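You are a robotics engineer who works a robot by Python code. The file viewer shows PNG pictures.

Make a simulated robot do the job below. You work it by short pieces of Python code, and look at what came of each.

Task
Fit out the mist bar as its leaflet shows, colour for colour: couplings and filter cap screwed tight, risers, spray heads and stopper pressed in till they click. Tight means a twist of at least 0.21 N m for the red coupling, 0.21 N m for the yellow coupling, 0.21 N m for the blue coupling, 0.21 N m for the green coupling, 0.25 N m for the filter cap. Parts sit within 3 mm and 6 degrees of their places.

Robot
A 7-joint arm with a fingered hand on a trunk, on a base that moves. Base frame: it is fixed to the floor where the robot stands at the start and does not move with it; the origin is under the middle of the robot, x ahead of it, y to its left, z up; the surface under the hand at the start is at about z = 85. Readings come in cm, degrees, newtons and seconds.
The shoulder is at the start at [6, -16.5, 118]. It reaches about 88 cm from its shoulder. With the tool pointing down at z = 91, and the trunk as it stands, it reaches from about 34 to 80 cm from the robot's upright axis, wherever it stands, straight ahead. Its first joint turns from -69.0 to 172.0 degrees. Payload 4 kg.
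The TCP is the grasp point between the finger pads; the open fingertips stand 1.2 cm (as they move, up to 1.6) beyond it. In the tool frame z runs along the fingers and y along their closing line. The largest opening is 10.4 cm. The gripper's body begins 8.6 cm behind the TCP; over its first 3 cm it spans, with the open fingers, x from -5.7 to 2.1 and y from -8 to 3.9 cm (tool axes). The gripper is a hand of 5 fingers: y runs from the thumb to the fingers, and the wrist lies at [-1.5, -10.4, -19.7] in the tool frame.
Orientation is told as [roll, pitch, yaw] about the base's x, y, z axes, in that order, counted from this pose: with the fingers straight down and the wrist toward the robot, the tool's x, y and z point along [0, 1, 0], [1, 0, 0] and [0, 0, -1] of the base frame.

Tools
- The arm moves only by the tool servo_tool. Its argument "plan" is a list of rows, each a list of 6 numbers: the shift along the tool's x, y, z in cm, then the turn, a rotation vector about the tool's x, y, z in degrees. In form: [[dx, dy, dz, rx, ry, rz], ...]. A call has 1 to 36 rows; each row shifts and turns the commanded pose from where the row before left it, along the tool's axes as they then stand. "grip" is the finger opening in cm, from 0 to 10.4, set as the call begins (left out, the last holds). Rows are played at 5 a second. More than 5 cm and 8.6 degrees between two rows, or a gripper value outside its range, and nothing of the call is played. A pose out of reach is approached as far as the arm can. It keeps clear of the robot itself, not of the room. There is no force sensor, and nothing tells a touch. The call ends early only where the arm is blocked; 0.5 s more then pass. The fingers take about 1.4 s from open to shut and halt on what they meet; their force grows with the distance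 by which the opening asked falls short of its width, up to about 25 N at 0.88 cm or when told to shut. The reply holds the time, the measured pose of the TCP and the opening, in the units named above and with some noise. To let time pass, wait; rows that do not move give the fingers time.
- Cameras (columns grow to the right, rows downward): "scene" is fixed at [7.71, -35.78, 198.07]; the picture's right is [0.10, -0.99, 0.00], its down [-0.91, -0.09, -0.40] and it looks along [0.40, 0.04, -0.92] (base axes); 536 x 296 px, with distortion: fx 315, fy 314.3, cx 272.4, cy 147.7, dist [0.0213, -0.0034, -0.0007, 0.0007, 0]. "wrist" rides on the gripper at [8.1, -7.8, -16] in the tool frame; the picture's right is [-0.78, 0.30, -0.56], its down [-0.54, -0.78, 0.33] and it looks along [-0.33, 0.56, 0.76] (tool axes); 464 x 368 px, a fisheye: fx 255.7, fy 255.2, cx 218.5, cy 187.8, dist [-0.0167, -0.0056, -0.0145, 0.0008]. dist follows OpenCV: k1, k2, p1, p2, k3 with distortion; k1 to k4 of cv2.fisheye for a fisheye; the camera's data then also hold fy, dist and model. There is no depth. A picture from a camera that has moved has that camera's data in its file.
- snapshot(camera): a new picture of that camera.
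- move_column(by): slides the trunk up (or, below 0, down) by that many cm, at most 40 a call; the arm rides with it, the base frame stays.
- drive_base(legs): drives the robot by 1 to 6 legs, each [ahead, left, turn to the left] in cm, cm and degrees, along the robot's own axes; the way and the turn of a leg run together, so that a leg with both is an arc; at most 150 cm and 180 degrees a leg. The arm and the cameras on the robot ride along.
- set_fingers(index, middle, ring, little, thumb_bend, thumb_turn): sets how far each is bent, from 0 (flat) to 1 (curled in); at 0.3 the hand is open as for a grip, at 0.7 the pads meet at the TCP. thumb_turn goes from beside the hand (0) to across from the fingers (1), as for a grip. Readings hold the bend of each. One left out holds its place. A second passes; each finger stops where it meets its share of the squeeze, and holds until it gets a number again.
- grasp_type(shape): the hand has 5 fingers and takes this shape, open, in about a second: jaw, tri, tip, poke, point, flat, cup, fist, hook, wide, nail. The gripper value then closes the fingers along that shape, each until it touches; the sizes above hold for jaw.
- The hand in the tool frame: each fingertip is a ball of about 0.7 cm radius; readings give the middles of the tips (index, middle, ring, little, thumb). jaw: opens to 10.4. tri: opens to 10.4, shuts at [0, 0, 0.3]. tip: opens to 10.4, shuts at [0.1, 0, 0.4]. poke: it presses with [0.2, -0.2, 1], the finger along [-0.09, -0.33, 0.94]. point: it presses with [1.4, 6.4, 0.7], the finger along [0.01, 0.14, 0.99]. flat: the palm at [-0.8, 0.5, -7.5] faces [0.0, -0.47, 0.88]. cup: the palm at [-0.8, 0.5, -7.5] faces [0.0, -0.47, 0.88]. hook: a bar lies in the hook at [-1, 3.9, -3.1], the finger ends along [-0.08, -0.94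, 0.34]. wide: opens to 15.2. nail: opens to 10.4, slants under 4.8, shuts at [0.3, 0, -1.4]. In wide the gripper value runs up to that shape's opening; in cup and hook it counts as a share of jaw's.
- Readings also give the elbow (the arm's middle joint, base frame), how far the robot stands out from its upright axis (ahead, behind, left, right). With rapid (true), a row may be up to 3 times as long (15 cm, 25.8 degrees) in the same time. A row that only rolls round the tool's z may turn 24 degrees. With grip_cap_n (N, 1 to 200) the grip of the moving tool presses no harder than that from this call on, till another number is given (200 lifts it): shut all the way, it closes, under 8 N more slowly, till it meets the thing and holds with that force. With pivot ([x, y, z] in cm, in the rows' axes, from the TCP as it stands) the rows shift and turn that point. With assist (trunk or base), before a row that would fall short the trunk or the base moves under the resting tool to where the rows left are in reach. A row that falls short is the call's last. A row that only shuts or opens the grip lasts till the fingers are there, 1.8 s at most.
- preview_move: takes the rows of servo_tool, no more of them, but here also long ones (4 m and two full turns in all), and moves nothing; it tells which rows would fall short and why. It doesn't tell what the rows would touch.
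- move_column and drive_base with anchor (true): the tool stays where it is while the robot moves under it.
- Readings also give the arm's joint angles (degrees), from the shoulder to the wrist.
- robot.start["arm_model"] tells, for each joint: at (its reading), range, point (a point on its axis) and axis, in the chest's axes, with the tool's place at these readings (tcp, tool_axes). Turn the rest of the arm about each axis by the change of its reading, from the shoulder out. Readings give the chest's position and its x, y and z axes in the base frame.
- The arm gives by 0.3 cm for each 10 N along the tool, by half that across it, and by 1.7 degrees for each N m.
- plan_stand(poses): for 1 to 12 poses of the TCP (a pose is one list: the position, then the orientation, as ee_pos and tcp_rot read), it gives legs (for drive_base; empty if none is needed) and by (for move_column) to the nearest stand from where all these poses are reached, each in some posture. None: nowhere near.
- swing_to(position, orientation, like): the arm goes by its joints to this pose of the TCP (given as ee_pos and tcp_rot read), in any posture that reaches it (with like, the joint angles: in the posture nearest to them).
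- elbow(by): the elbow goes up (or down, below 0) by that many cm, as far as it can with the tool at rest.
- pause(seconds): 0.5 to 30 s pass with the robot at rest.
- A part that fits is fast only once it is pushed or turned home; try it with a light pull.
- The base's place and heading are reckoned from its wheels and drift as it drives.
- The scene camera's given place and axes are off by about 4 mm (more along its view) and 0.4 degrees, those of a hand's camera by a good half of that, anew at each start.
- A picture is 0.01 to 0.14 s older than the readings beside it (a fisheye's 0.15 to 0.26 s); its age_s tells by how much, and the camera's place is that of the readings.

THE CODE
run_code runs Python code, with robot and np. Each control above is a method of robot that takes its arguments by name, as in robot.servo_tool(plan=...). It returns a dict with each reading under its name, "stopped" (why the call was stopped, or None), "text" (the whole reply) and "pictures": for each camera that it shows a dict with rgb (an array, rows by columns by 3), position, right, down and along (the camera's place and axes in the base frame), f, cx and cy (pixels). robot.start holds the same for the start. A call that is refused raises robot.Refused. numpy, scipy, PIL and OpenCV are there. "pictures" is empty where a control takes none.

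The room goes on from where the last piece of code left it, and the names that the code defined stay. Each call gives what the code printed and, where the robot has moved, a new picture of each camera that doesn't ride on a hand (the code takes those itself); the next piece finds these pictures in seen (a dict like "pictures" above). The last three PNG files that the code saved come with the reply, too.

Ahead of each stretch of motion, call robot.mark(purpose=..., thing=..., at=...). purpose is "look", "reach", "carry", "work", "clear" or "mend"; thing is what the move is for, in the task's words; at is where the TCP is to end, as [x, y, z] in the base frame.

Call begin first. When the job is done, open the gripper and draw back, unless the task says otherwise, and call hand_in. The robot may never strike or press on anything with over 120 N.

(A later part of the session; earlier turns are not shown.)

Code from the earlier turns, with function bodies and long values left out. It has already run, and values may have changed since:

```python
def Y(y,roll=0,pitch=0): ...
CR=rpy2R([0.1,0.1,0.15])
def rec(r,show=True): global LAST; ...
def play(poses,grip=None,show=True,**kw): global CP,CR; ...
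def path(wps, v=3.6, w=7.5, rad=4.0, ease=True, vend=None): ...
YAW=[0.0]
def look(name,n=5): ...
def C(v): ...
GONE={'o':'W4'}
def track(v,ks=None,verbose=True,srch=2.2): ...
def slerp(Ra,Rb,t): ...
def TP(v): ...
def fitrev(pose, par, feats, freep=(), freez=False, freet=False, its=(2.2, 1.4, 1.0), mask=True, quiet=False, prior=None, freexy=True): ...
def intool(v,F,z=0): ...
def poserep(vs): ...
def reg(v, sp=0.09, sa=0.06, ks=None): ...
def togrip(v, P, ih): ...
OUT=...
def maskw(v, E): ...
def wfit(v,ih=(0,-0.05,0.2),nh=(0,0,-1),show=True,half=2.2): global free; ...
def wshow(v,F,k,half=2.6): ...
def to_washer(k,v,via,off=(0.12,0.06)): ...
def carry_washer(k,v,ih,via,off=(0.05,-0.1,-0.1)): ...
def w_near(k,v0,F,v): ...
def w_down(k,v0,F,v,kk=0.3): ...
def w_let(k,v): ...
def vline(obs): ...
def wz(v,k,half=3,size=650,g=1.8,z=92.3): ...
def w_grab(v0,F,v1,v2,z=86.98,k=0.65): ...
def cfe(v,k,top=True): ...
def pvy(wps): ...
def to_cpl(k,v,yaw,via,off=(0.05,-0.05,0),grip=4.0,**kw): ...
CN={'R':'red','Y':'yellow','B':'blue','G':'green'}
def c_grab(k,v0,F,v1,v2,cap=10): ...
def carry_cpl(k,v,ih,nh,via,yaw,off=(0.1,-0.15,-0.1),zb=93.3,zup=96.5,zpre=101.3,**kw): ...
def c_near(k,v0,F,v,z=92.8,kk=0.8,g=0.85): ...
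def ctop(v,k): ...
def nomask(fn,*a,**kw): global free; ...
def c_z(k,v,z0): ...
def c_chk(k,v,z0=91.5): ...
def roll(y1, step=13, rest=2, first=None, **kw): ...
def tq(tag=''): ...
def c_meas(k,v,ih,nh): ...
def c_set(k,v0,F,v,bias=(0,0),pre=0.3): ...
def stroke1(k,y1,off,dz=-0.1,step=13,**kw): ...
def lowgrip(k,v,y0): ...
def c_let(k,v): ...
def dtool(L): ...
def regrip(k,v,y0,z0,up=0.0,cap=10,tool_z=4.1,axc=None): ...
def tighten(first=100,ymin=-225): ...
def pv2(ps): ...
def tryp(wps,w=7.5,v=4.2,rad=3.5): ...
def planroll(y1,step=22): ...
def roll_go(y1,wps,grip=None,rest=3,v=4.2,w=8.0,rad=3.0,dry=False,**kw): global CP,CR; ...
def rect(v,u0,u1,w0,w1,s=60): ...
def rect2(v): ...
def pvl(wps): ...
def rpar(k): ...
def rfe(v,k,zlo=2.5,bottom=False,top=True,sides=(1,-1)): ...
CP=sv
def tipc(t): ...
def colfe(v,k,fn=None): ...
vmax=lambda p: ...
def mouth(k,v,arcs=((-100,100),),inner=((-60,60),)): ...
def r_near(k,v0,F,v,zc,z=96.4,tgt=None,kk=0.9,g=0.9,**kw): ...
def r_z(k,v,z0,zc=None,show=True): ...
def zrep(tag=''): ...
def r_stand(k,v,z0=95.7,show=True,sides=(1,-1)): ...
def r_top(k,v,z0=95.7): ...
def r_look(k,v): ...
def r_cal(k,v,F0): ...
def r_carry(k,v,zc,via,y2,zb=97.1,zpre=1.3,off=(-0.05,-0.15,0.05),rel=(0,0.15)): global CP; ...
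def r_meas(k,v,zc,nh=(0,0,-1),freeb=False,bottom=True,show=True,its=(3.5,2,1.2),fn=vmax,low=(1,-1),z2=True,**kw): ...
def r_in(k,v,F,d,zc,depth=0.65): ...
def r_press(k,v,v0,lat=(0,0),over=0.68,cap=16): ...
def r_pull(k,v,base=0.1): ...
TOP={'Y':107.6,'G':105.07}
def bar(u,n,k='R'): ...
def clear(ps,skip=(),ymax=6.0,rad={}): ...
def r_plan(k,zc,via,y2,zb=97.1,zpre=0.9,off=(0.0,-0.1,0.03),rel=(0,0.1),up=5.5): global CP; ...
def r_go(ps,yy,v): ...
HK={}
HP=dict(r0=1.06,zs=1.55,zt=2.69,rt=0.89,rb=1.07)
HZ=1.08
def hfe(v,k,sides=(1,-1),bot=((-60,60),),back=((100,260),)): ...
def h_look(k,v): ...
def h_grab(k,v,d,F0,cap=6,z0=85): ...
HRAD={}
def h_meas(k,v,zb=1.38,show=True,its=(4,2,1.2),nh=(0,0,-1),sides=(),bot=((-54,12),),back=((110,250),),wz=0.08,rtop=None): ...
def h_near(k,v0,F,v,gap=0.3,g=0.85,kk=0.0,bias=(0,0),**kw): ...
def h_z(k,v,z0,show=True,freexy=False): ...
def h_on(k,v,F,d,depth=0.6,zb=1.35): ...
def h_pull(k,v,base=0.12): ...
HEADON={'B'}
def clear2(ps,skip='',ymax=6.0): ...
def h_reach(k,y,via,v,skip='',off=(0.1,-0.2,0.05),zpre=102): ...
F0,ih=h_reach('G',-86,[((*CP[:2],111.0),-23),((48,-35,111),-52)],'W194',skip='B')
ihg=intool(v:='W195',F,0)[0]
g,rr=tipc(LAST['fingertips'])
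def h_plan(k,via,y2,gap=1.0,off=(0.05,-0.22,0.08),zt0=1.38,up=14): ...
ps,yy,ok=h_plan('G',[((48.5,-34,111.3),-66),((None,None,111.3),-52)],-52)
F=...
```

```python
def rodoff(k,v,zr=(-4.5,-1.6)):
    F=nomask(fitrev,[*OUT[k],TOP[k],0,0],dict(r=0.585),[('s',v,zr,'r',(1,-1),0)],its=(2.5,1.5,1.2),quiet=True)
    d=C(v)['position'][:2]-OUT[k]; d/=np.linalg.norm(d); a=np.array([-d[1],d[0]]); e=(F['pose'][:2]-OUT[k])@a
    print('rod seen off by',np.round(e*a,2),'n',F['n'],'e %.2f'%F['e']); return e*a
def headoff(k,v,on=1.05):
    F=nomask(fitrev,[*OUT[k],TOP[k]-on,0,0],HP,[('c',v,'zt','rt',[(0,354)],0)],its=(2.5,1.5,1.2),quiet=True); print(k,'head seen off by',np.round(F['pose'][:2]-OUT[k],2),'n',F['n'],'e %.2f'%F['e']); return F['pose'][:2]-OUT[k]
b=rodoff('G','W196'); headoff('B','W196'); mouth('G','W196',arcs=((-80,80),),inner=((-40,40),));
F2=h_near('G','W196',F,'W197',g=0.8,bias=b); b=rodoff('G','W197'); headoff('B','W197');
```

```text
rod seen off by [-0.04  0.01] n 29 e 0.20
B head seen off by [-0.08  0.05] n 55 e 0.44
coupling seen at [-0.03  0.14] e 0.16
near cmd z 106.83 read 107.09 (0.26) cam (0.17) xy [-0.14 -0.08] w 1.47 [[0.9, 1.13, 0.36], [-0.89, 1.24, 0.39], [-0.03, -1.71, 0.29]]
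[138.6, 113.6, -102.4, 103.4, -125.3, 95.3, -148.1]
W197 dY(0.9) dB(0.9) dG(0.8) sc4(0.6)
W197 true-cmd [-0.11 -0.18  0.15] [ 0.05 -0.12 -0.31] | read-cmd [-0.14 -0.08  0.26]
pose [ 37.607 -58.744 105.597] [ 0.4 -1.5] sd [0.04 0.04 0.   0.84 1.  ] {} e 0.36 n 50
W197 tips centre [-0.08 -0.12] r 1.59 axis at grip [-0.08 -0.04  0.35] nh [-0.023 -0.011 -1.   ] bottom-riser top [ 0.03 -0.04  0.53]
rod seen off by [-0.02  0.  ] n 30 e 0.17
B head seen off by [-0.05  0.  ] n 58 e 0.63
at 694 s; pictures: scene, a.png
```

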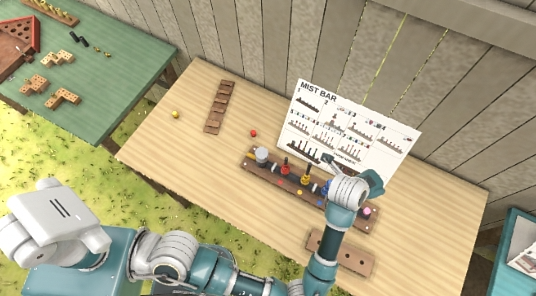

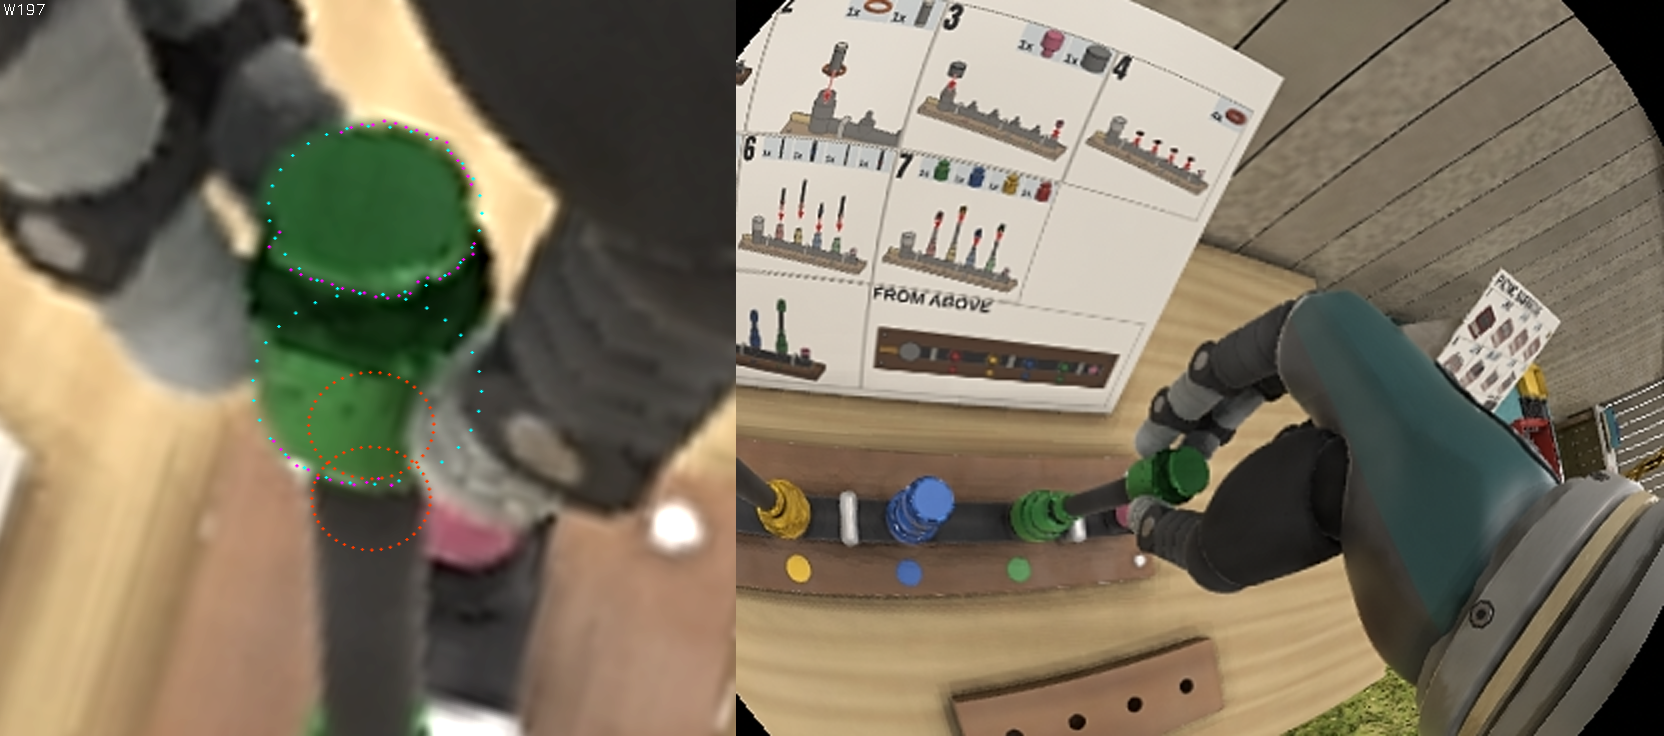

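```python
F3=h_on('G','W198',F2,(-0.04,0.02),zb=1.38)
```

```text
on cmd z 105.70 read 105.92 (0.22) cam (0.16) xy [-0.08 -0.21] w 1.38 [[0.9, 1.13, 0.36], [-0.89, 1.24, 0.39], [-0.03, -1.71, 0.29]]
W198 dY(0.5) dB(0.3) dG(0.2) sc4(0.3)
W198 true-cmd [-0.01 -0.21  0.17] [ 0.02 -0.14 -0.31] | read-cmd [-0.08 -0.21  0.22]
pose [ 37.601 -58.806 104.493] [0.8 1.2] sd [0.04 0.03 0.   0.64 0.9 ] {} e 0.20 n 50
W198 tips centre [-0.08 -0.12] r 1.59 axis at grip [-0.13  0.    0.35] nh [ 0.01   0.026 -1.   ] bottom-riser top [ 0.03 -0.11 -0.58]
W198 head is on by 0.44 bottom in tool [-0.1  -0.12  1.24] e 0.38
at 695 s; pictures: scene, a.png
```

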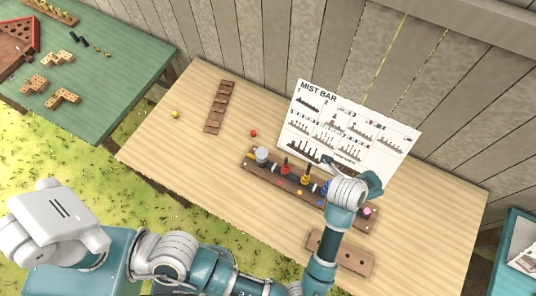

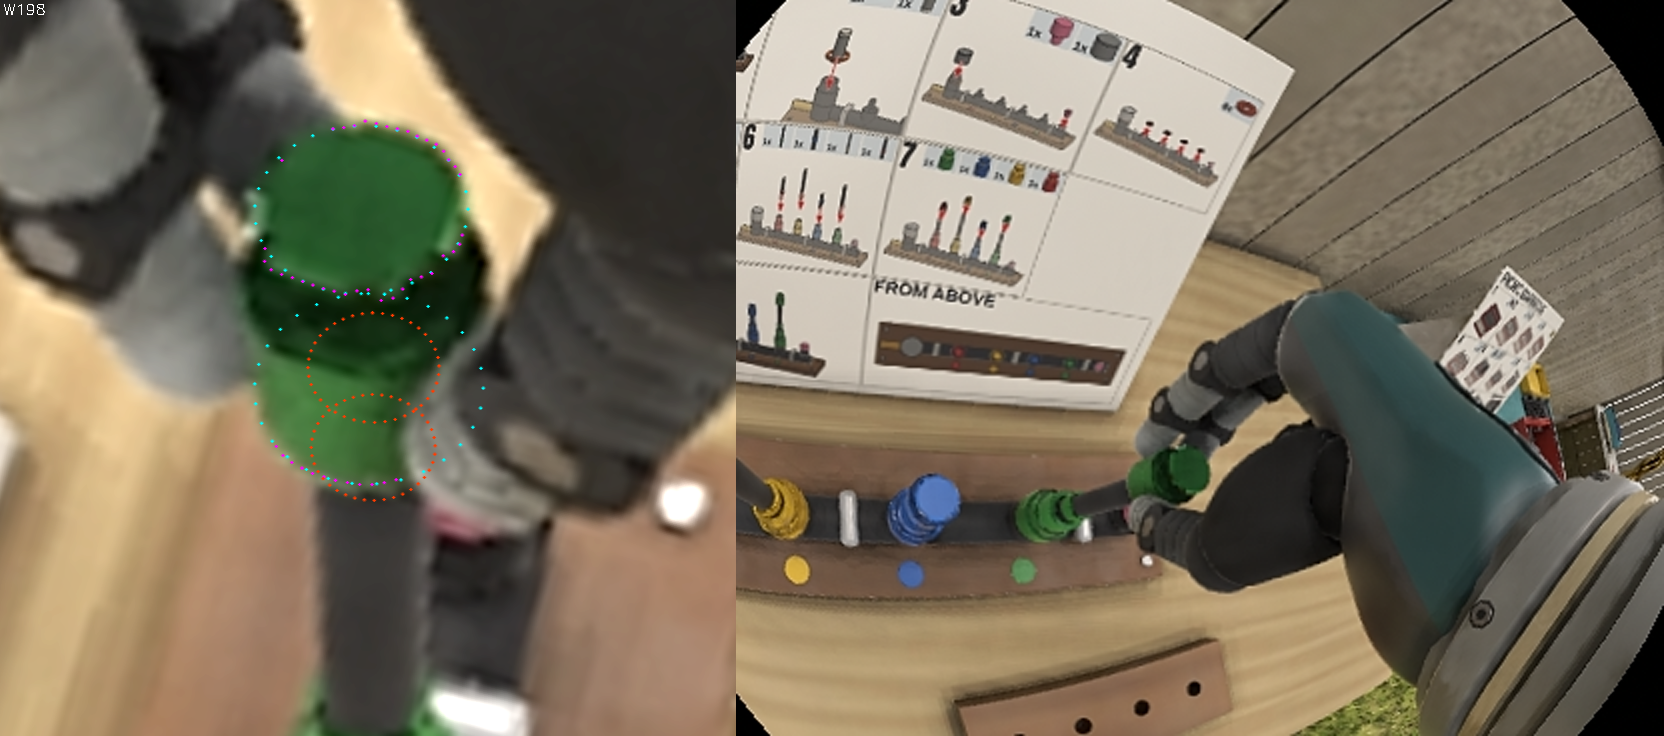

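```python
def h_press(k,v,D=1.4,lat=(0,0),cap=18):
    p0=CP.copy(); lat=np.r_[lat,0]
    r=play([(p0+lat*min(1,a*4+0.5)+[0,0,-a*D],CR) for a in (0.0,0.08,0.24,0.42,0.6,0.76,0.9,1,1,1,1)],grip=0,grip_cap_n=cap,show=False); zrep('pressed')
    c=look(v,5); track(v,srch=3); reg(v); poserep([v]); return h_z(k,v,TOP[k]-1.05)
F4=h_press('G','W199',lat=(-0.04,0.03)); load=LAST['ee_pos'][2]-CP[2]
if load>0.58 and TOP['G']-F4['pose'][2]>0.92: F5=h_pull('G','W200',base=0.15)
```

```text
pressed cmd z 104.30 read 105.12 (0.82) cam (0.80) xy [-0.1  -0.13] w 1.19 [[0.89, 0.98, 0.39], [-0.9, 1.32, 0.29], [-0.03, -1.52, 0.33]]
W199 dY(0.6) dB(0.7) dG(0.7) sc4(0.4)
W199 true-cmd [-0.02 -0.17  0.78] [-0.18 -0.61 -0.35] | read-cmd [-0.1  -0.13  0.82]
W199 head is on by 1.15 bottom in tool [-0.1  -0.04  1.16] e 0.53
unloaded cmd z 105.00 read 105.23 (0.23) cam (0.21) xy [ 0.01 -0.13] w 1.11 [[0.89, 0.98, 0.39], [-0.9, 1.32, 0.29], [-0.03, -1.52, 0.33]]
pull cmd z 105.55 read 105.46 (-0.09) cam (0.00) xy [-0.11 -0.19] w 1.29 [[0.91, 1.2, 0.39], [-0.79, 1.37, 0.46], [0.04, -1.7, 0.39]]
tips (array([-0.07694175, -0.08441748,  0.41333333]), np.float64(1.6198093298464529))
W200 dY(0.7) dB(0.7) dG(0.9) sc4(0.9)
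W200 true-cmd [-0.02 -0.16 -0.07] [ 0.1  -0.04 -0.38] | read-cmd [-0.11 -0.19 -0.09]
W200 head is on by 1.06 bottom in tool [-0.11 -0.03  1.46] e 0.37
at 700 s; pictures: scene, a.png
```

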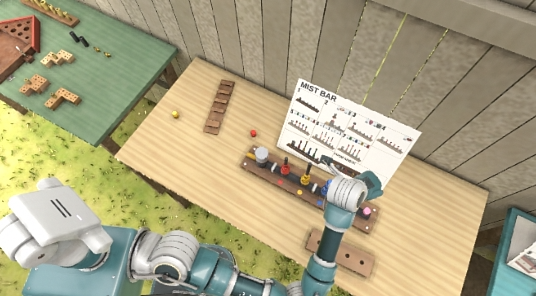

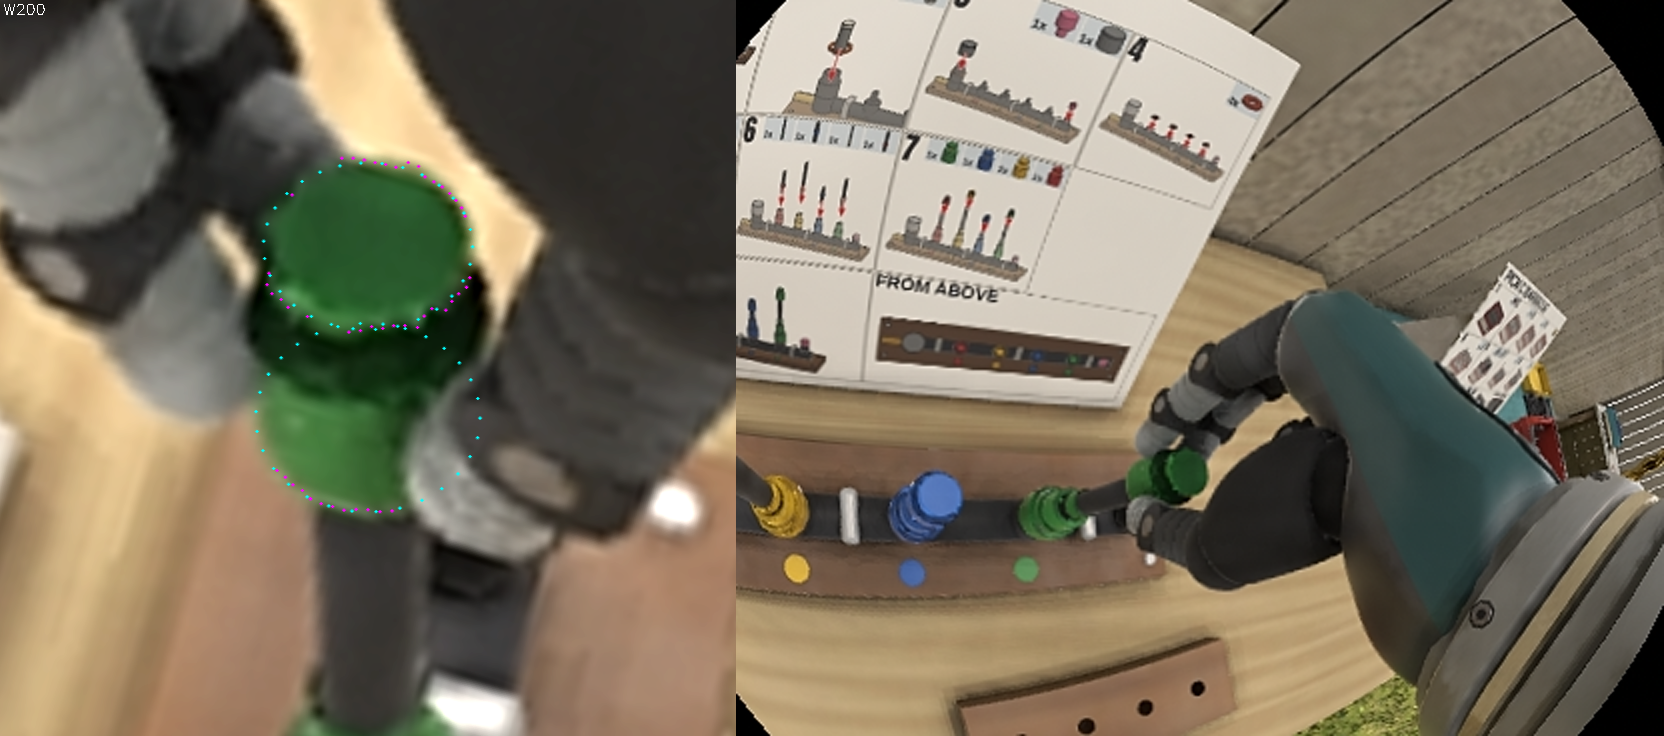

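```python
robot.mark(purpose='clear',thing='green spray head',at=[float(OUT['G'][0]),float(OUT['G'][1]),111])
r=play([(CP.copy(),CR)]*3,grip=3.9,show=False); zrep('open')
v='W201'; c=look(v,4); track(v,srch=3); reg(v); poserep([v]); h_z('G',v,TOP['G']-1.05,show=False); HEADON.add('G'); HRAD['G']=1.07
F0,ih=h_reach('R',-38,[((*CP[:2],111.0),-51),((48.5,-37,111),-45)],'W202',skip='G',off=(0.12,-0.22,-0.05))
```

```text
open cmd z 105.55 read 105.72 (0.17) cam (0.08) xy [-0.13 -0.16] w 3.86 [[0.83, 2.67, 0.38], [-0.94, 2.62, 0.42], [-0.07, -2.72, 0.32]]
W201 dY(0.7) dB(0.7) dG(0.8)
W201 true-cmd [-0.04 -0.13  0.08] [-0.01 -0.08 -0.34] | read-cmd [-0.13 -0.16  0.17]
W201 head is on by 1.10 bottom in tool [-0.11  0.01  1.66] e 0.33
21 every row is in reach {'Y': (2.2, 5), 'R': (4.4, 8), 'B': (6.0, 0), 'cap': (3.6, 12)}
t 706.2 pos [62.8, -22.85, 86.63] rot [-0.1, -0.1, -38.1] w 3.86 stopped None | meas-cmd [ 0.07 -0.33  0.12] [-0.14 -0.02 -0.1 ]
[100.1, 53.8, -123.7, 105.3, -131.3, 68.6, -75.0]
W202 
W202 true-cmd [ 0.05 -0.39  0.11] [-0.17  0.03 -0.12] | read-cmd [ 0.07 -0.33  0.12]
pose [ 62.747 -22.954  85.   ] [0. 0.] sd [0.01 0.01 0.   0.   0.  ] {} e 0.35 n 72
in tool [-0.05 -0.    0.54]
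at 706 s; pictures: scene, a.png
```

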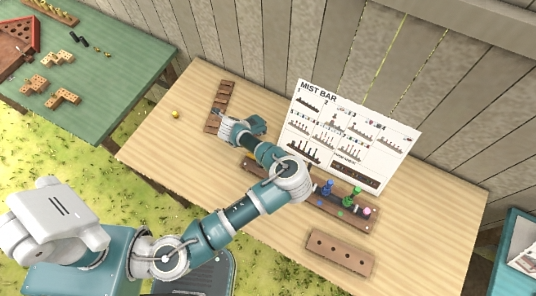

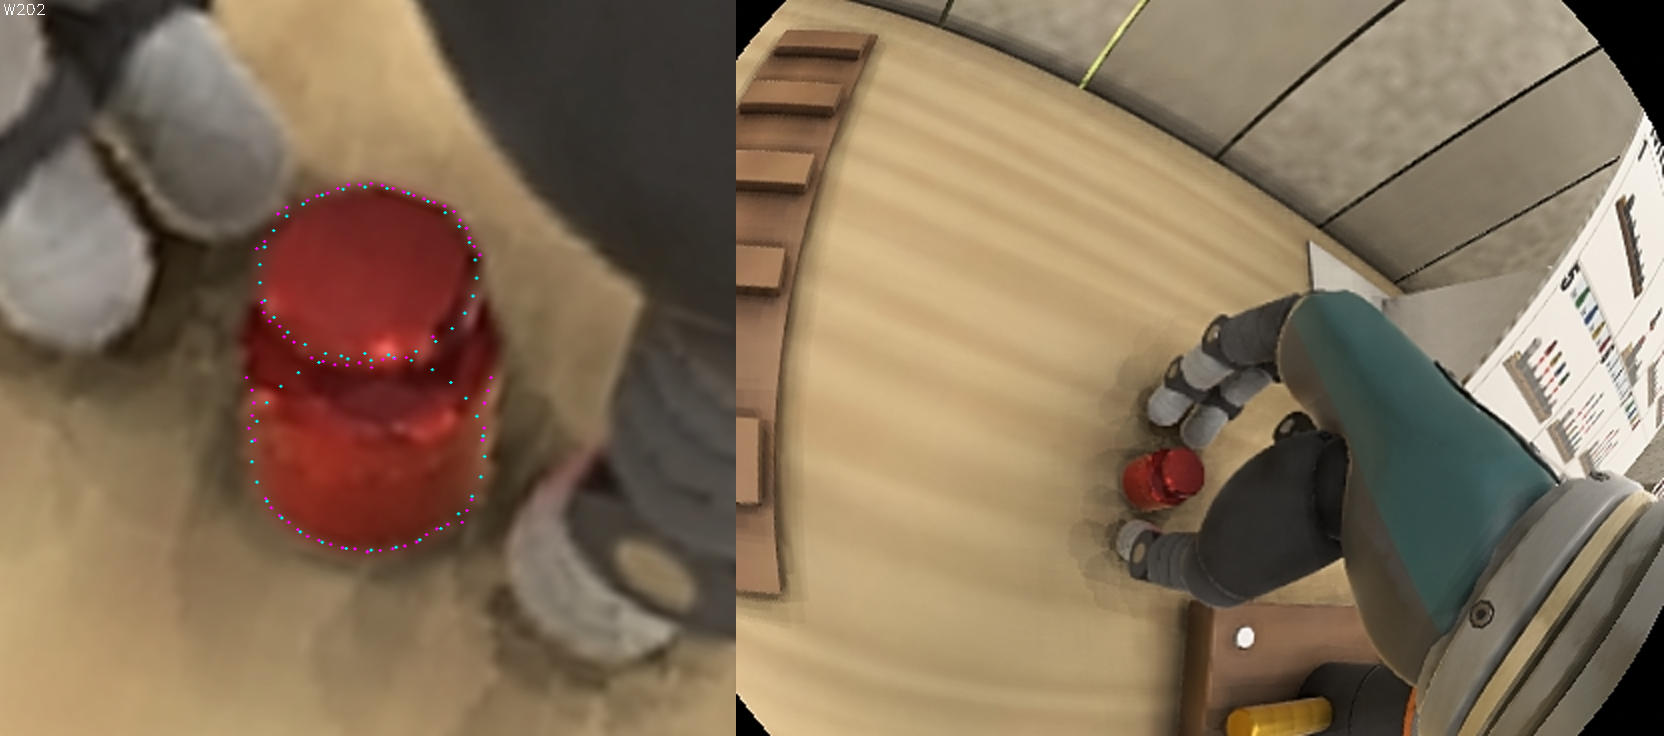

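```python
F=h_grab('R','W203',(0,0,0.12),F0); GONE['hR']='W202'
ihg=intool('W203',F,0)[0]; g,rr=tipc(LAST['fingertips']); print(ihg)
ps,yy,ok=h_plan('R',[((*bar(-8,3),107.0),-24),((*bar(-0.6,0),107.3),-19)],-18,up=15,off=(0.03,-0.25,0.08))
print(np.round([p for p,_ in ps],1)[-10:])
if ok and 1.4<rr<1.75 and np.abs(g[:2]).max()<0.45:
    robot.mark(purpose='carry',thing='red spray head',at=[float(OUT['R'][0]),float(OUT['R'][1]),102.8])
    r_go(ps,yy,'W204'); F=h_meas('R','W204',zb=1.42); b=rodoff('R','W204',(-3.6,-1.6))
```

```text
grip cmd z 86.39 read 86.37 (-0.02) cam (-0.03) xy [ 0.11 -0.33] w 1.38 [[0.95, 1.42, 0.4], [-0.9, 1.33, 0.41], [0.11, -1.58, 0.32]]
(array([0.08978737, 0.04325954, 0.37666667]), np.float64(1.6233853729679404))
W203 sc1(1.1)
W203 true-cmd [ 0.13 -0.3  -0.07] [-0.09 -0.07 -0.18] | read-cmd [ 0.11 -0.33 -0.02]
pose [ 62.968 -22.726  85.   ] [0. 0.] sd [0.02 0.01 0.   0.   0.  ] {} e 0.65 n 54
in tool [0.14 0.02 0.24]
[0.14404823 0.02025091 1.31581181]
16 every row is in reach {'Y': (1.7, 11), 'G': (17.2, 14), 'B': (9.5, 14), 'cap': (3.5, 3)}
[[ 57.6 -26.6 104.3]
 [ 54.8 -28.8 105.9]
 [ 51.9 -31.2 106.9]
 [ 49.2 -33.9 107.2]
 [ 47.  -36.1 106.4]
 [ 46.8 -36.3 105.4]
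 [ 46.8 -36.4 104.9]
 [ 46.8 -36.4 104.9]
 [ 46.8 -36.4 104.9]
 [ 46.8 -36.4 104.9]]
t 711.2 pos [46.84, -36.42, 105.28] rot [0.1, -0.2, -18.4] w 1.37 stopped None | meas-cmd [ 0.08 -0.03  0.35] [ 0.03 -0.22 -0.4 ]
[[0.95, 1.42, 0.4], [-0.98, 1.23, 0.44], [0.02, -1.58, 0.3]] [131.9, 102.6, -111.5, 125.4, -110.6, 82.9, -139.3]
W204 sc1(0.2) sc2(0.6) dR(0.6) dY(1.0) dB(0.9) dG(0.8) sc4(0.6)
W204 true-cmd [ 0.2  -0.07  0.11] [-0.08 -0.28 -0.39] | read-cmd [ 0.08 -0.03  0.35]
pose [ 47.078 -36.438 103.617] [1.2 0.1] sd [0.05 0.02 0.   0.52 1.16] {} e 0.28 n 49
W204 tips centre [0.11 0.04] r 1.62 axis at grip [0.03 0.11 0.35] nh [-0.019  0.014 -1.   ] bottom-riser top [0.22 0.13 0.99]
rod seen off by [-0. -0.] n 22 e 0.17
at 711 s; pictures: scene, a.png
```

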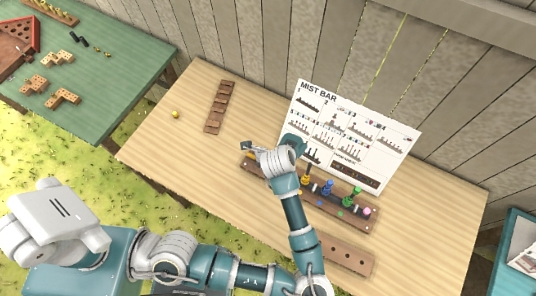

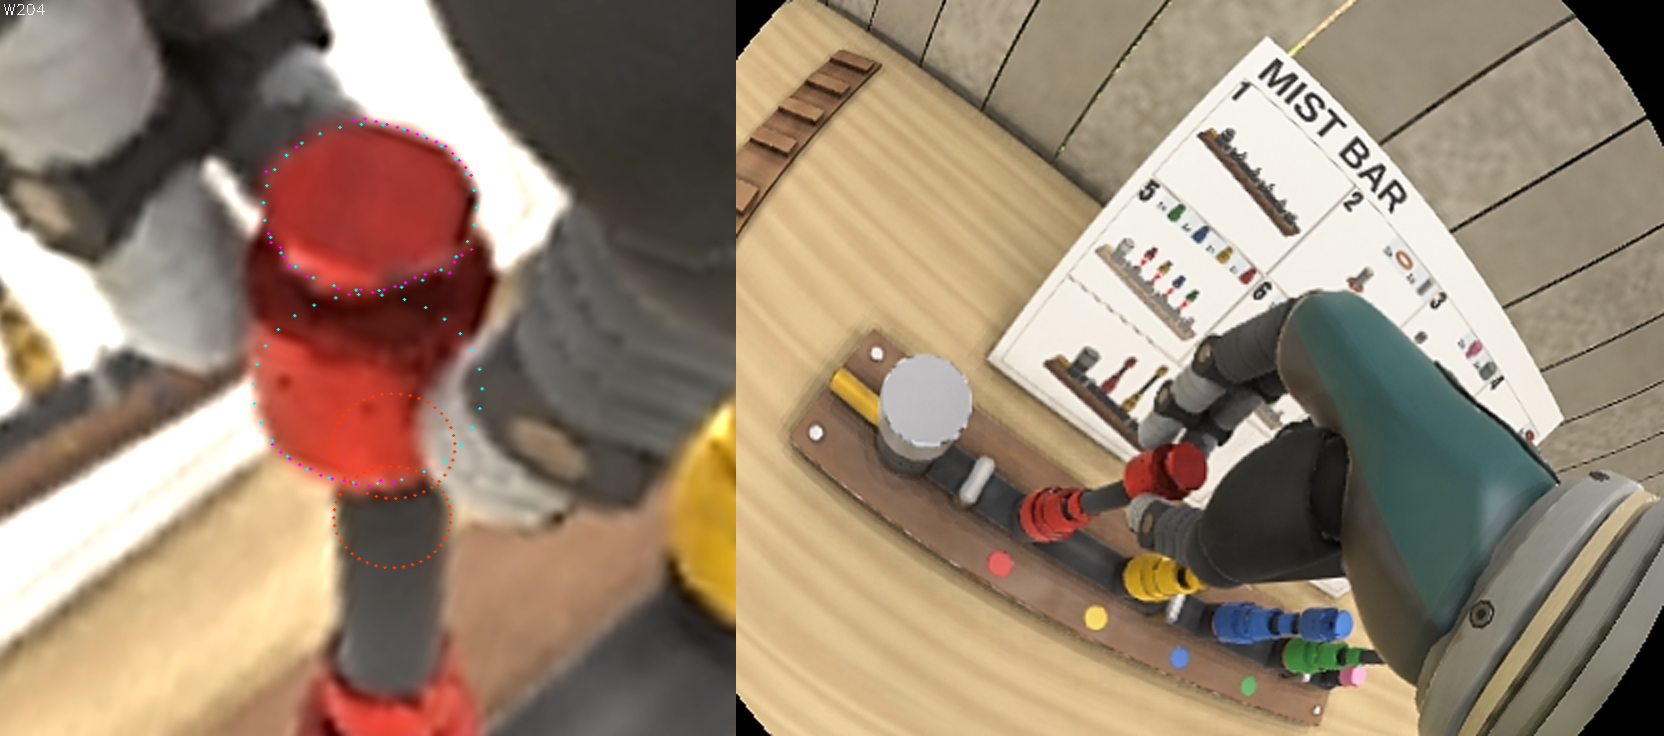

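```python
F=h_meas('R','W204',zb=1.36,show=False)
F2=h_near('R','W204',F,'W205',g=0.75,zb=1.36); b=rodoff('R','W205',(-3.6,-2.0))
```

```text
pose [ 47.068 -36.408 103.677] [ 1. -0.] sd [0.05 0.02 0.   0.5  1.08] {} e 0.24 n 49
W204 tips centre [0.11 0.04] r 1.62 axis at grip [0.06 0.09 0.35] nh [-0.017  0.011 -1.   ] bottom-riser top [0.21 0.16 1.05]
near cmd z 104.18 read 104.30 (0.12) cam (0.14) xy [-0.04 -0.06] w 1.37 [[0.95, 1.42, 0.4], [-0.98, 1.23, 0.44], [0.02, -1.58, 0.3]]
[131.1, 103.6, -111.9, 125.8, -111.5, 81.9, -139.6]
W205 sc1(0.6) sc2(0.6) dR(0.4) dY(0.4) dB(0.5) dG(0.6) sc4(0.6)
W205 true-cmd [ 0.16 -0.16  0.09] [-0.12 -0.25 -0.45] | read-cmd [-0.04 -0.06  0.12]
pose [ 46.87  -36.623 102.902] [1.  0.2] sd [0.05 0.02 0.   0.5  1.1 ] {} e 0.24 n 50
W205 tips centre [0.11 0.04] r 1.62 axis at grip [0.06 0.1  0.35] nh [-0.016  0.013 -1.   ] bottom-riser top [ 0.01 -0.06  0.28]
rod seen off by [0.02 0.01] n 17 e 0.20
at 712 s; pictures: scene, a.png
```

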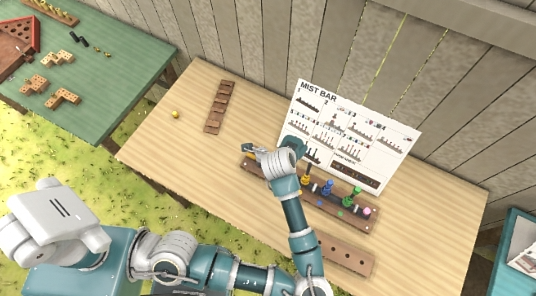

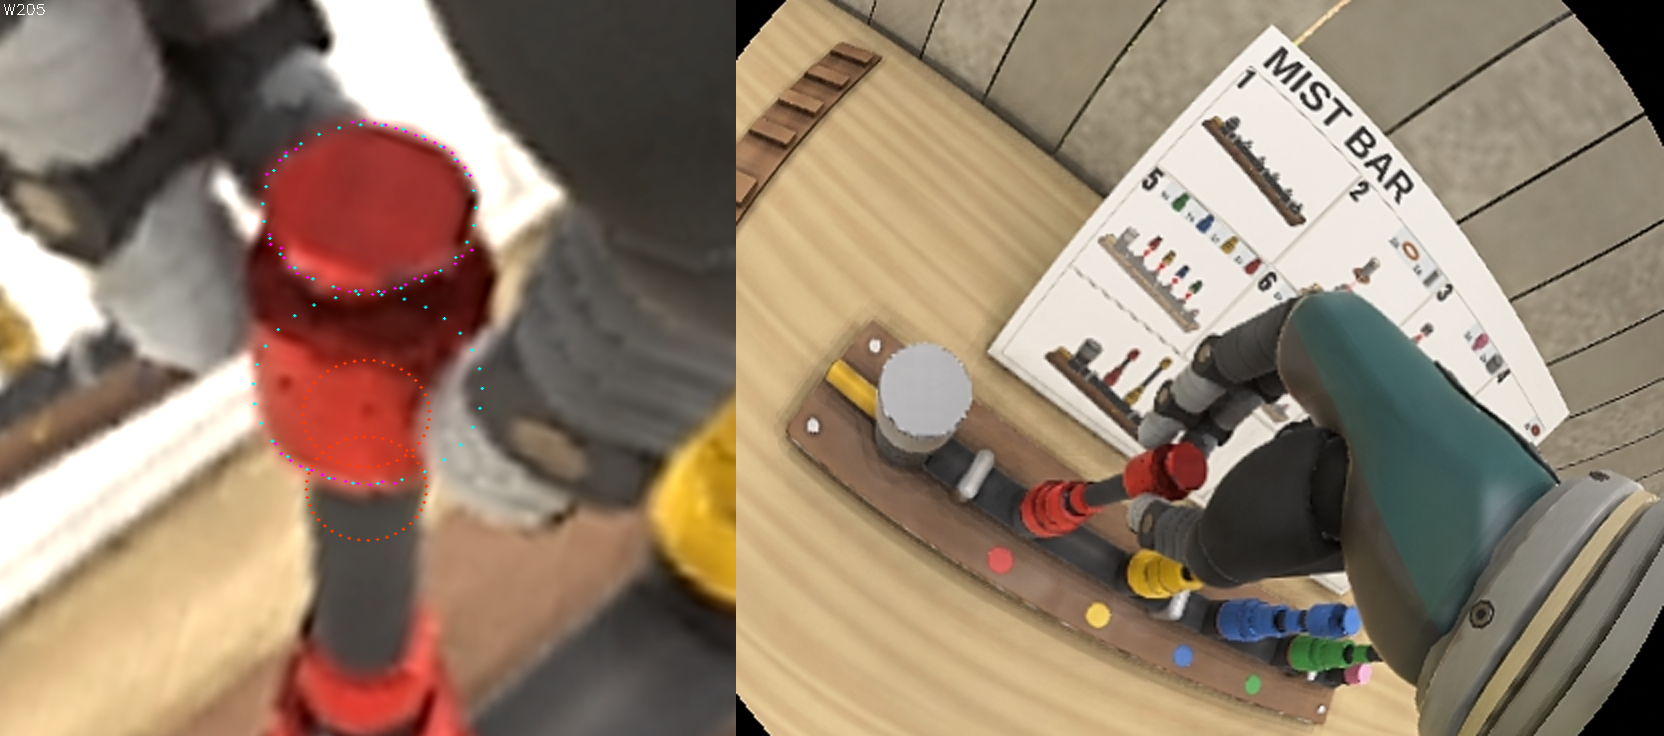

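```python
F3=h_on('R','W206',F2,(0.0,0.02),zb=1.36)
```

```text
on cmd z 103.30 read 103.50 (0.20) cam (0.15) xy [ 0.03 -0.23] w 1.46 [[0.97, 1.41, 0.37], [-0.89, 1.32, 0.44], [0.13, -1.61, 0.31]]
W206 sc1(0.7) sc2(0.9) dR(0.6) dY(0.6) dB(0.5) dG(0.5) sc4(0.3)
W206 true-cmd [ 0.16 -0.29  0.18] [-0.07 -0.38 -0.35] | read-cmd [ 0.03 -0.23  0.2 ]
pose [ 46.898 -36.671 102.12 ] [ 2.3 -2.2] sd [0.05 0.02 0.   0.57 1.19] {} e 0.39 n 49
W206 tips centre [0.1  0.02] r 1.63 axis at grip [0.09 0.07 0.35] nh [-0.05  -0.016 -0.999] bottom-riser top [ 0.04 -0.11 -0.51]
W206 head is on by 0.26 bottom in tool [0.23 0.01 1.12] e 0.36
at 714 s; pictures: scene, a.png
```

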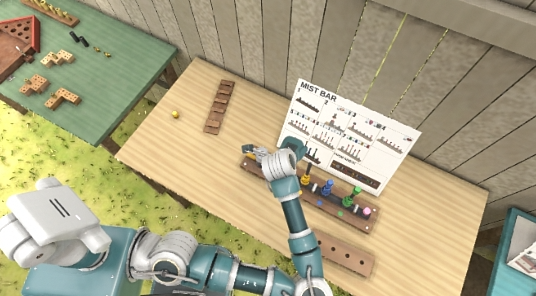

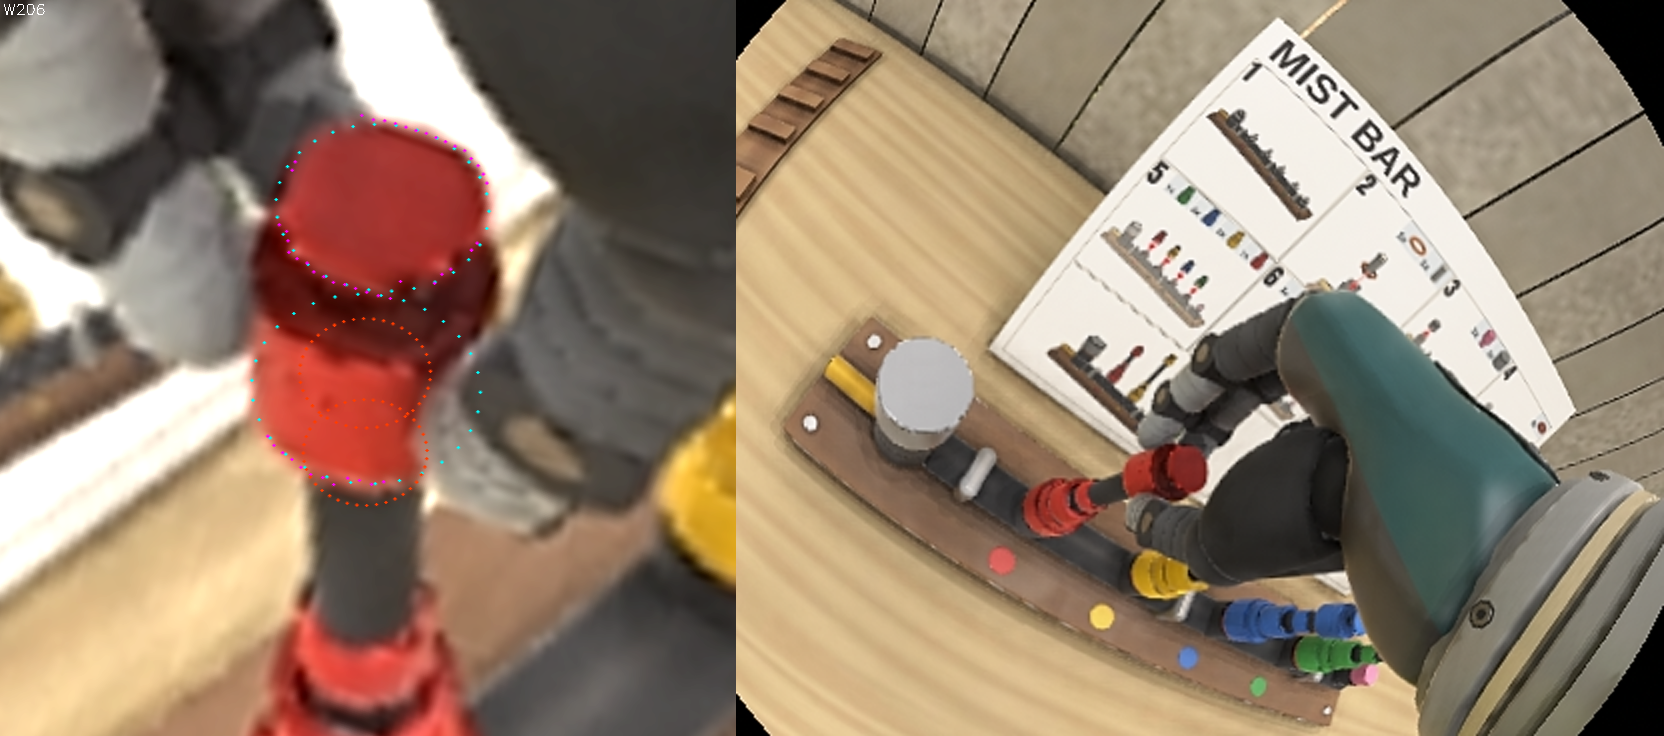

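```python
F4=h_press('R','W207',D=1.42,lat=(0.03,0.13)); load=LAST['ee_pos'][2]-CP[2]
if load>0.58 and TOP['R']-F4['pose'][2]>0.95: F5=h_pull('R','W208',base=0.13)
```

```text
pressed cmd z 101.88 read 102.63 (0.75) cam (0.55) xy [ 0.08 -0.29] w 1.24 [[0.95, 1.4, 0.39], [-0.9, 1.18, 0.37], [0.03, -1.53, 0.33]]
W207 sc1(0.2) sc2(0.6) dR(0.3) dY(0.4) dB(0.6) dG(0.5) sc4(0.4)
W207 true-cmd [ 0.15 -0.28  0.62] [-0.34 -0.74 -0.42] | read-cmd [ 0.08 -0.29  0.75]
W207 head is on by 1.19 bottom in tool [0.09 0.03 1.06] e 0.40
unloaded cmd z 102.53 read 102.60 (0.07) cam (0.01) xy [-0.   -0.14] w 1.19 [[0.95, 1.4, 0.39], [-0.9, 1.18, 0.37], [0.12, -1.44, 0.35]]
pull cmd z 103.08 read 102.96 (-0.12) cam (-0.12) xy [-0.01 -0.18] w 1.35 [[0.91, 1.4, 0.34], [-0.85, 1.25, 0.48], [-0.01, -1.59, 0.23]]
tips (array([ 0.14297127, -0.00052962,  0.35      ]), np.float64(1.5968144194934815))
W208 sc1(1.1) sc2(1.0) dR(0.6) dY(0.4) dB(0.4) dG(0.1) sc4(0.2)
W208 true-cmd [ 0.1  -0.24 -0.14] [-0.09 -0.24 -0.43] | read-cmd [-0.01 -0.18 -0.12]
W208 head is on by 1.16 bottom in tool [0.06 0.1  1.47] e 0.52
at 719 s; pictures: scene, a.png
```

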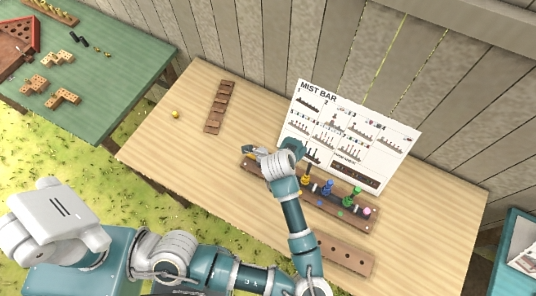

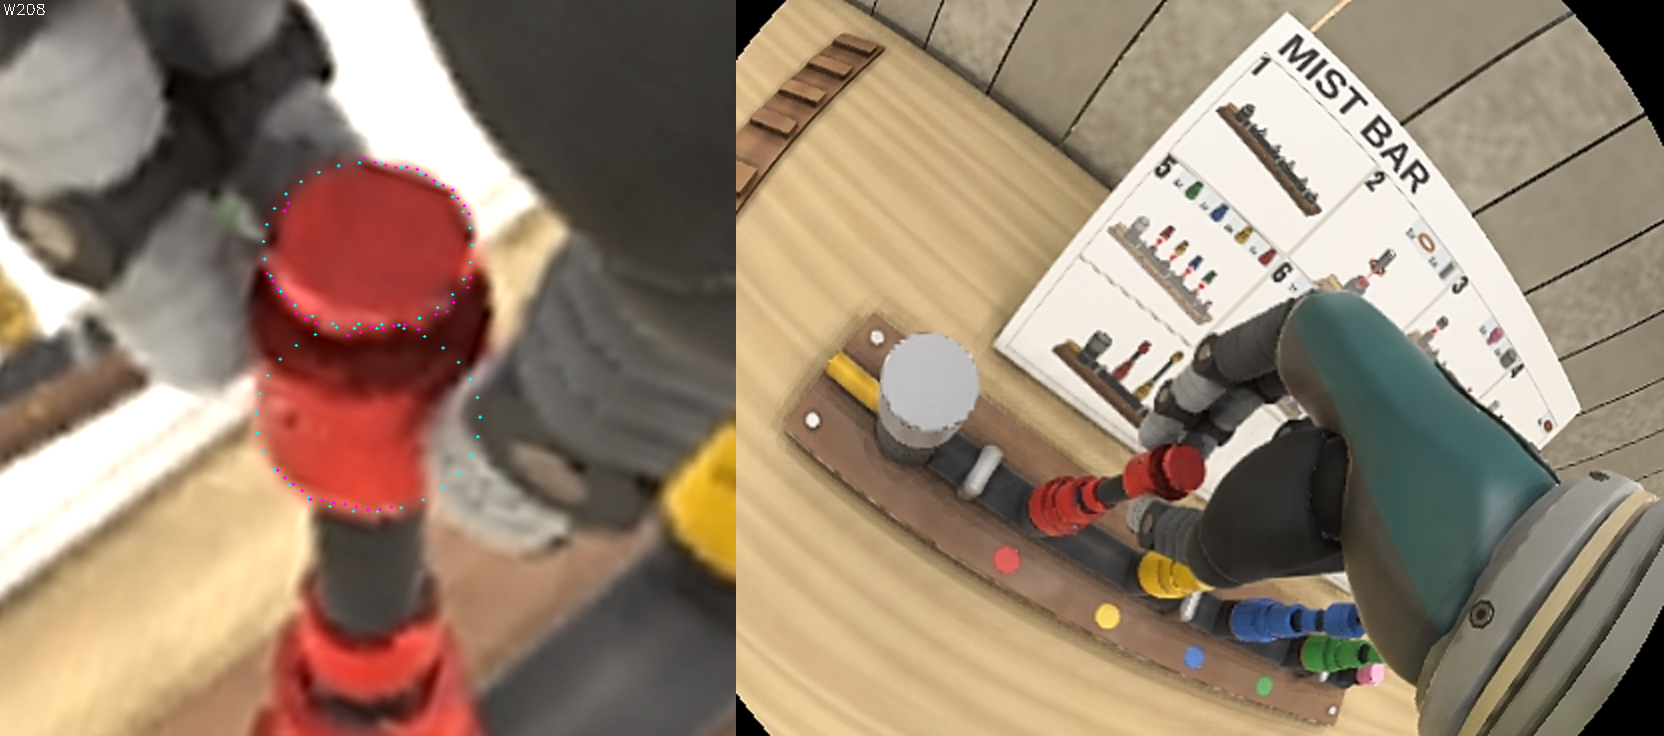

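```python
robot.mark(purpose='clear',thing='red spray head',at=[float(OUT['R'][0]),float(OUT['R'][1]),108])
r=play([(CP.copy(),CR)]*3,grip=3.9,show=False); zrep('open')
v='W209'; c=look(v,4); track(v,srch=3); reg(v); poserep([v]); h_z('R',v,TOP['R']-1.1,show=False); HEADON.add('R'); HRAD['R']=1.07
F0,ih=h_reach('Y',-45,[((*CP[:2],108.6),-18),((52,-25,107.5),-27)],'W210',skip='R',off=(0.3,-0.22,0.0),zpre=95)
```

```text
open cmd z 103.08 read 103.22 (0.14) cam (0.05) xy [ 0.08 -0.13] w 3.76 [[0.81, 2.59, 0.44], [-0.98, 2.59, 0.25], [-0.01, -2.79, 0.3]]
W209 sc1(1.2) sc2(1.3) dR(1.1) dY(0.8) dB(0.6) dG(0.4) sc4(0.4)
W209 true-cmd [ 0.07 -0.19  0.05] [-0.11 -0.39 -0.4 ] | read-cmd [ 0.08 -0.13  0.14]
W209 head is on by 1.15 bottom in tool [0.03 0.14 1.66] e 0.51
21 every row is in reach {'Y': (1.7, 0), 'G': (17.2, 0), 'B': (9.6, 0), 'cap': (7.9, 5)}
t 725.7 pos [67.77, 9.67, 86.53] rot [0.0, -0.3, -45.3] w 3.76 stopped None | meas-cmd [ 0.19 -0.29  0.07] [-0.21 -0.21 -0.3 ]
[92.9, 1.5, -115.9, 72.4, -112.9, 84.4, -57.7]
W210 
W210 true-cmd [ 0.37 -0.26 -0.04] [-0.19 -0.34 -0.28] | read-cmd [ 0.19 -0.29  0.07]
pose [67.848  9.722 85.   ] [0. 0.] sd [0.01 0.01 0.   0.   0.  ] {} e 0.51 n 69
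in tool [-0.06 -0.08  0.34]
at 726 s; pictures: scene, a.png
```

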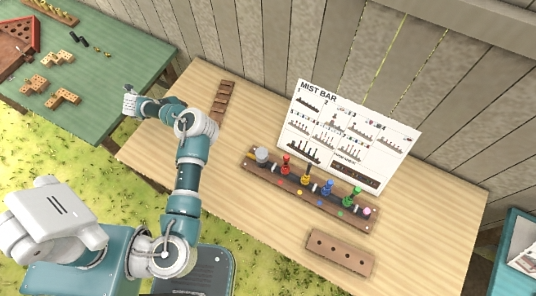

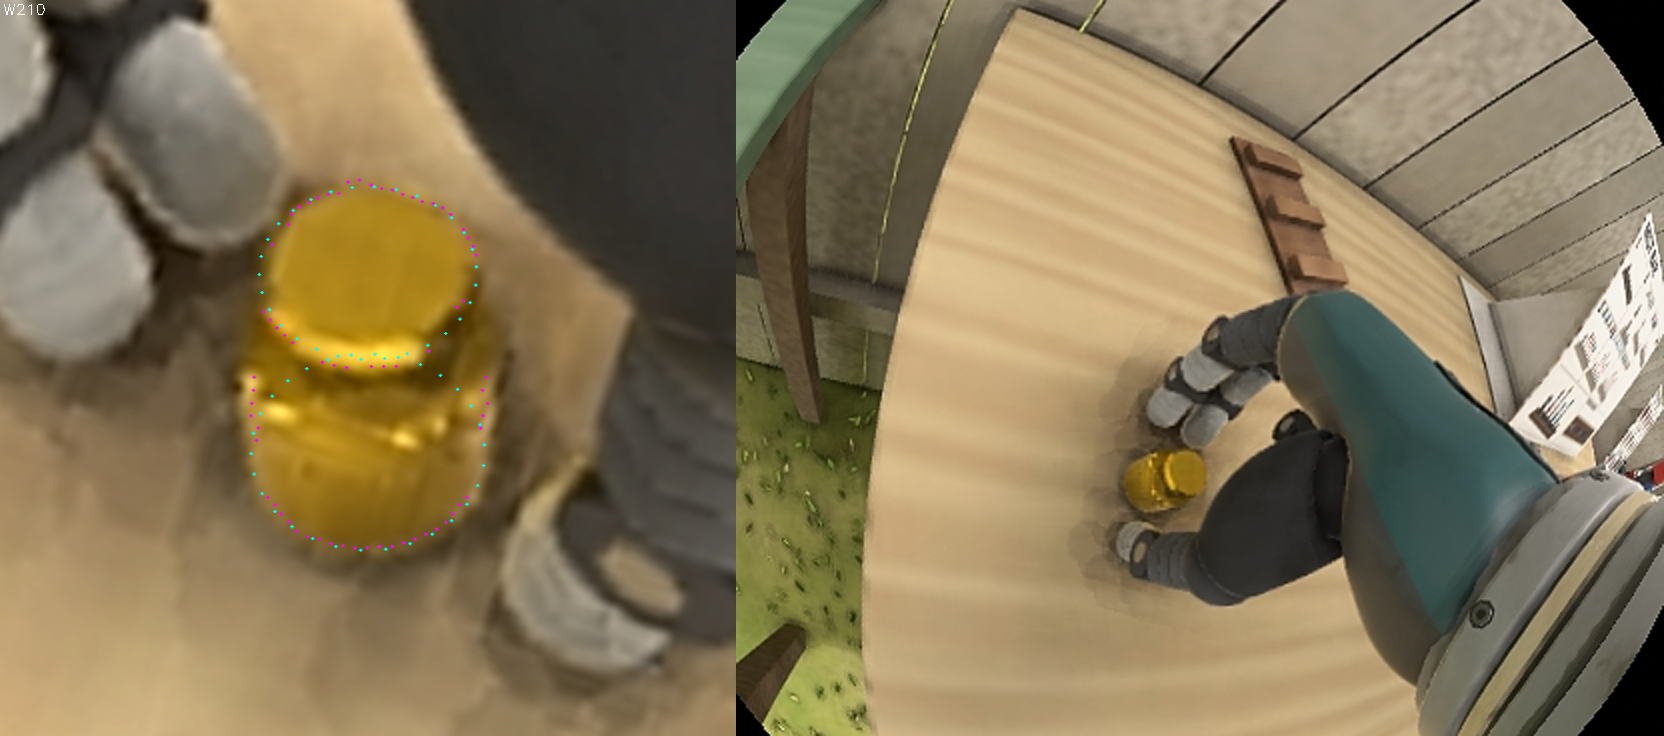

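```python
F=h_grab('Y','W211',(0,0,0),F0); GONE['hY']='W210'
ihg=intool('W211',F,0)[0]; g,rr=tipc(LAST['fingertips']); print(ihg)
ps,yy,ok=h_plan('Y',[((53,-24,109.5),-50),((*bar(-1.0,0,'Y'),112.2),-54)],-54,up=7,off=(0.05,-0.18,0.1))
print(np.round([p for p,_ in ps],1)[-10:])
if ok and 1.4<rr<1.75 and np.abs(g[:2]).max()<0.45:
    robot.mark(purpose='carry',thing='yellow spray head',at=[float(OUT['Y'][0]),float(OUT['Y'][1]),107.8])
    r_go(ps,yy,'W212'); F=h_meas('Y','W212',zb=1.38); b=rodoff('Y','W212',(-5.0,-1.8)); headoff('R','W212',1.12)
```

```text
grip cmd z 86.46 read 86.56 (0.10) cam (-0.07) xy [ 0.2  -0.15] w 1.51 [[0.94, 1.39, 0.48], [-0.86, 1.66, 0.4], [0.07, -1.51, 0.29]]
(array([-0.16748804,  0.14174641,  0.39      ]), np.float64(1.6687320863403856))
W211 
W211 true-cmd [ 0.26 -0.28 -0.07] [-0.17 -0.31 -0.18] | read-cmd [ 0.2  -0.15  0.1 ]
pose [67.926  9.61  85.   ] [0. 0.] sd [0.02 0.01 0.   0.   0.  ] {} e 0.60 n 48
in tool [0.01 0.11 0.31]
[0.0100408  0.10365631 1.39259661]
24 every row is in reach {'G': (7.7, 19), 'R': (4.9, 13), 'B': (7.1, 19), 'cap': (9.1, 9)}
[[ 50.3 -29.7 110.3]
 [ 48.7 -33.2 110.8]
 [ 47.1 -36.8 111.3]
 [ 45.4 -40.3 111.8]
 [ 44.  -43.1 111.4]
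 [ 43.9 -43.4 110.3]
 [ 43.8 -43.5 109.9]
 [ 43.8 -43.5 109.9]
 [ 43.8 -43.5 109.9]
 [ 43.8 -43.5 109.9]]
t 732.7 pos [43.57, -43.81, 109.96] rot [0.1, -0.2, -54.4] w 1.43 stopped None | meas-cmd [-0.2  -0.26  0.08] [-0.1 -0.2 -0.4]
[[0.97, 1.32, 0.37], [-0.91, 1.47, 0.26], [0.07, -1.64, 0.28]] [138.3, 100.1, -108.5, 120.7, -119.5, 106.4, -116.6]
W212 dR(0.9) dY(1.1) dB(1.0)
W212 true-cmd [-0.14 -0.23  0.07] [-0.22 -0.23 -0.4 ] | read-cmd [-0.2  -0.26  0.08]
pose [ 43.53  -43.889 108.576] [-1.6  4.1] sd [0.04 0.03 0.   0.82 1.  ] {} e 0.44 n 57
W212 tips centre [-0.08  0.02] r 1.67 axis at grip [-0.07  0.05  0.35] nh [ 0.075  0.025 -0.997] bottom-riser top [-0.24  0.05  0.98]
rod seen off by [-0.01  0.  ] n 25 e 0.19
R head seen off by [ 0.01 -0.08] n 48 e 0.62
at 733 s; pictures: scene, a.png
```

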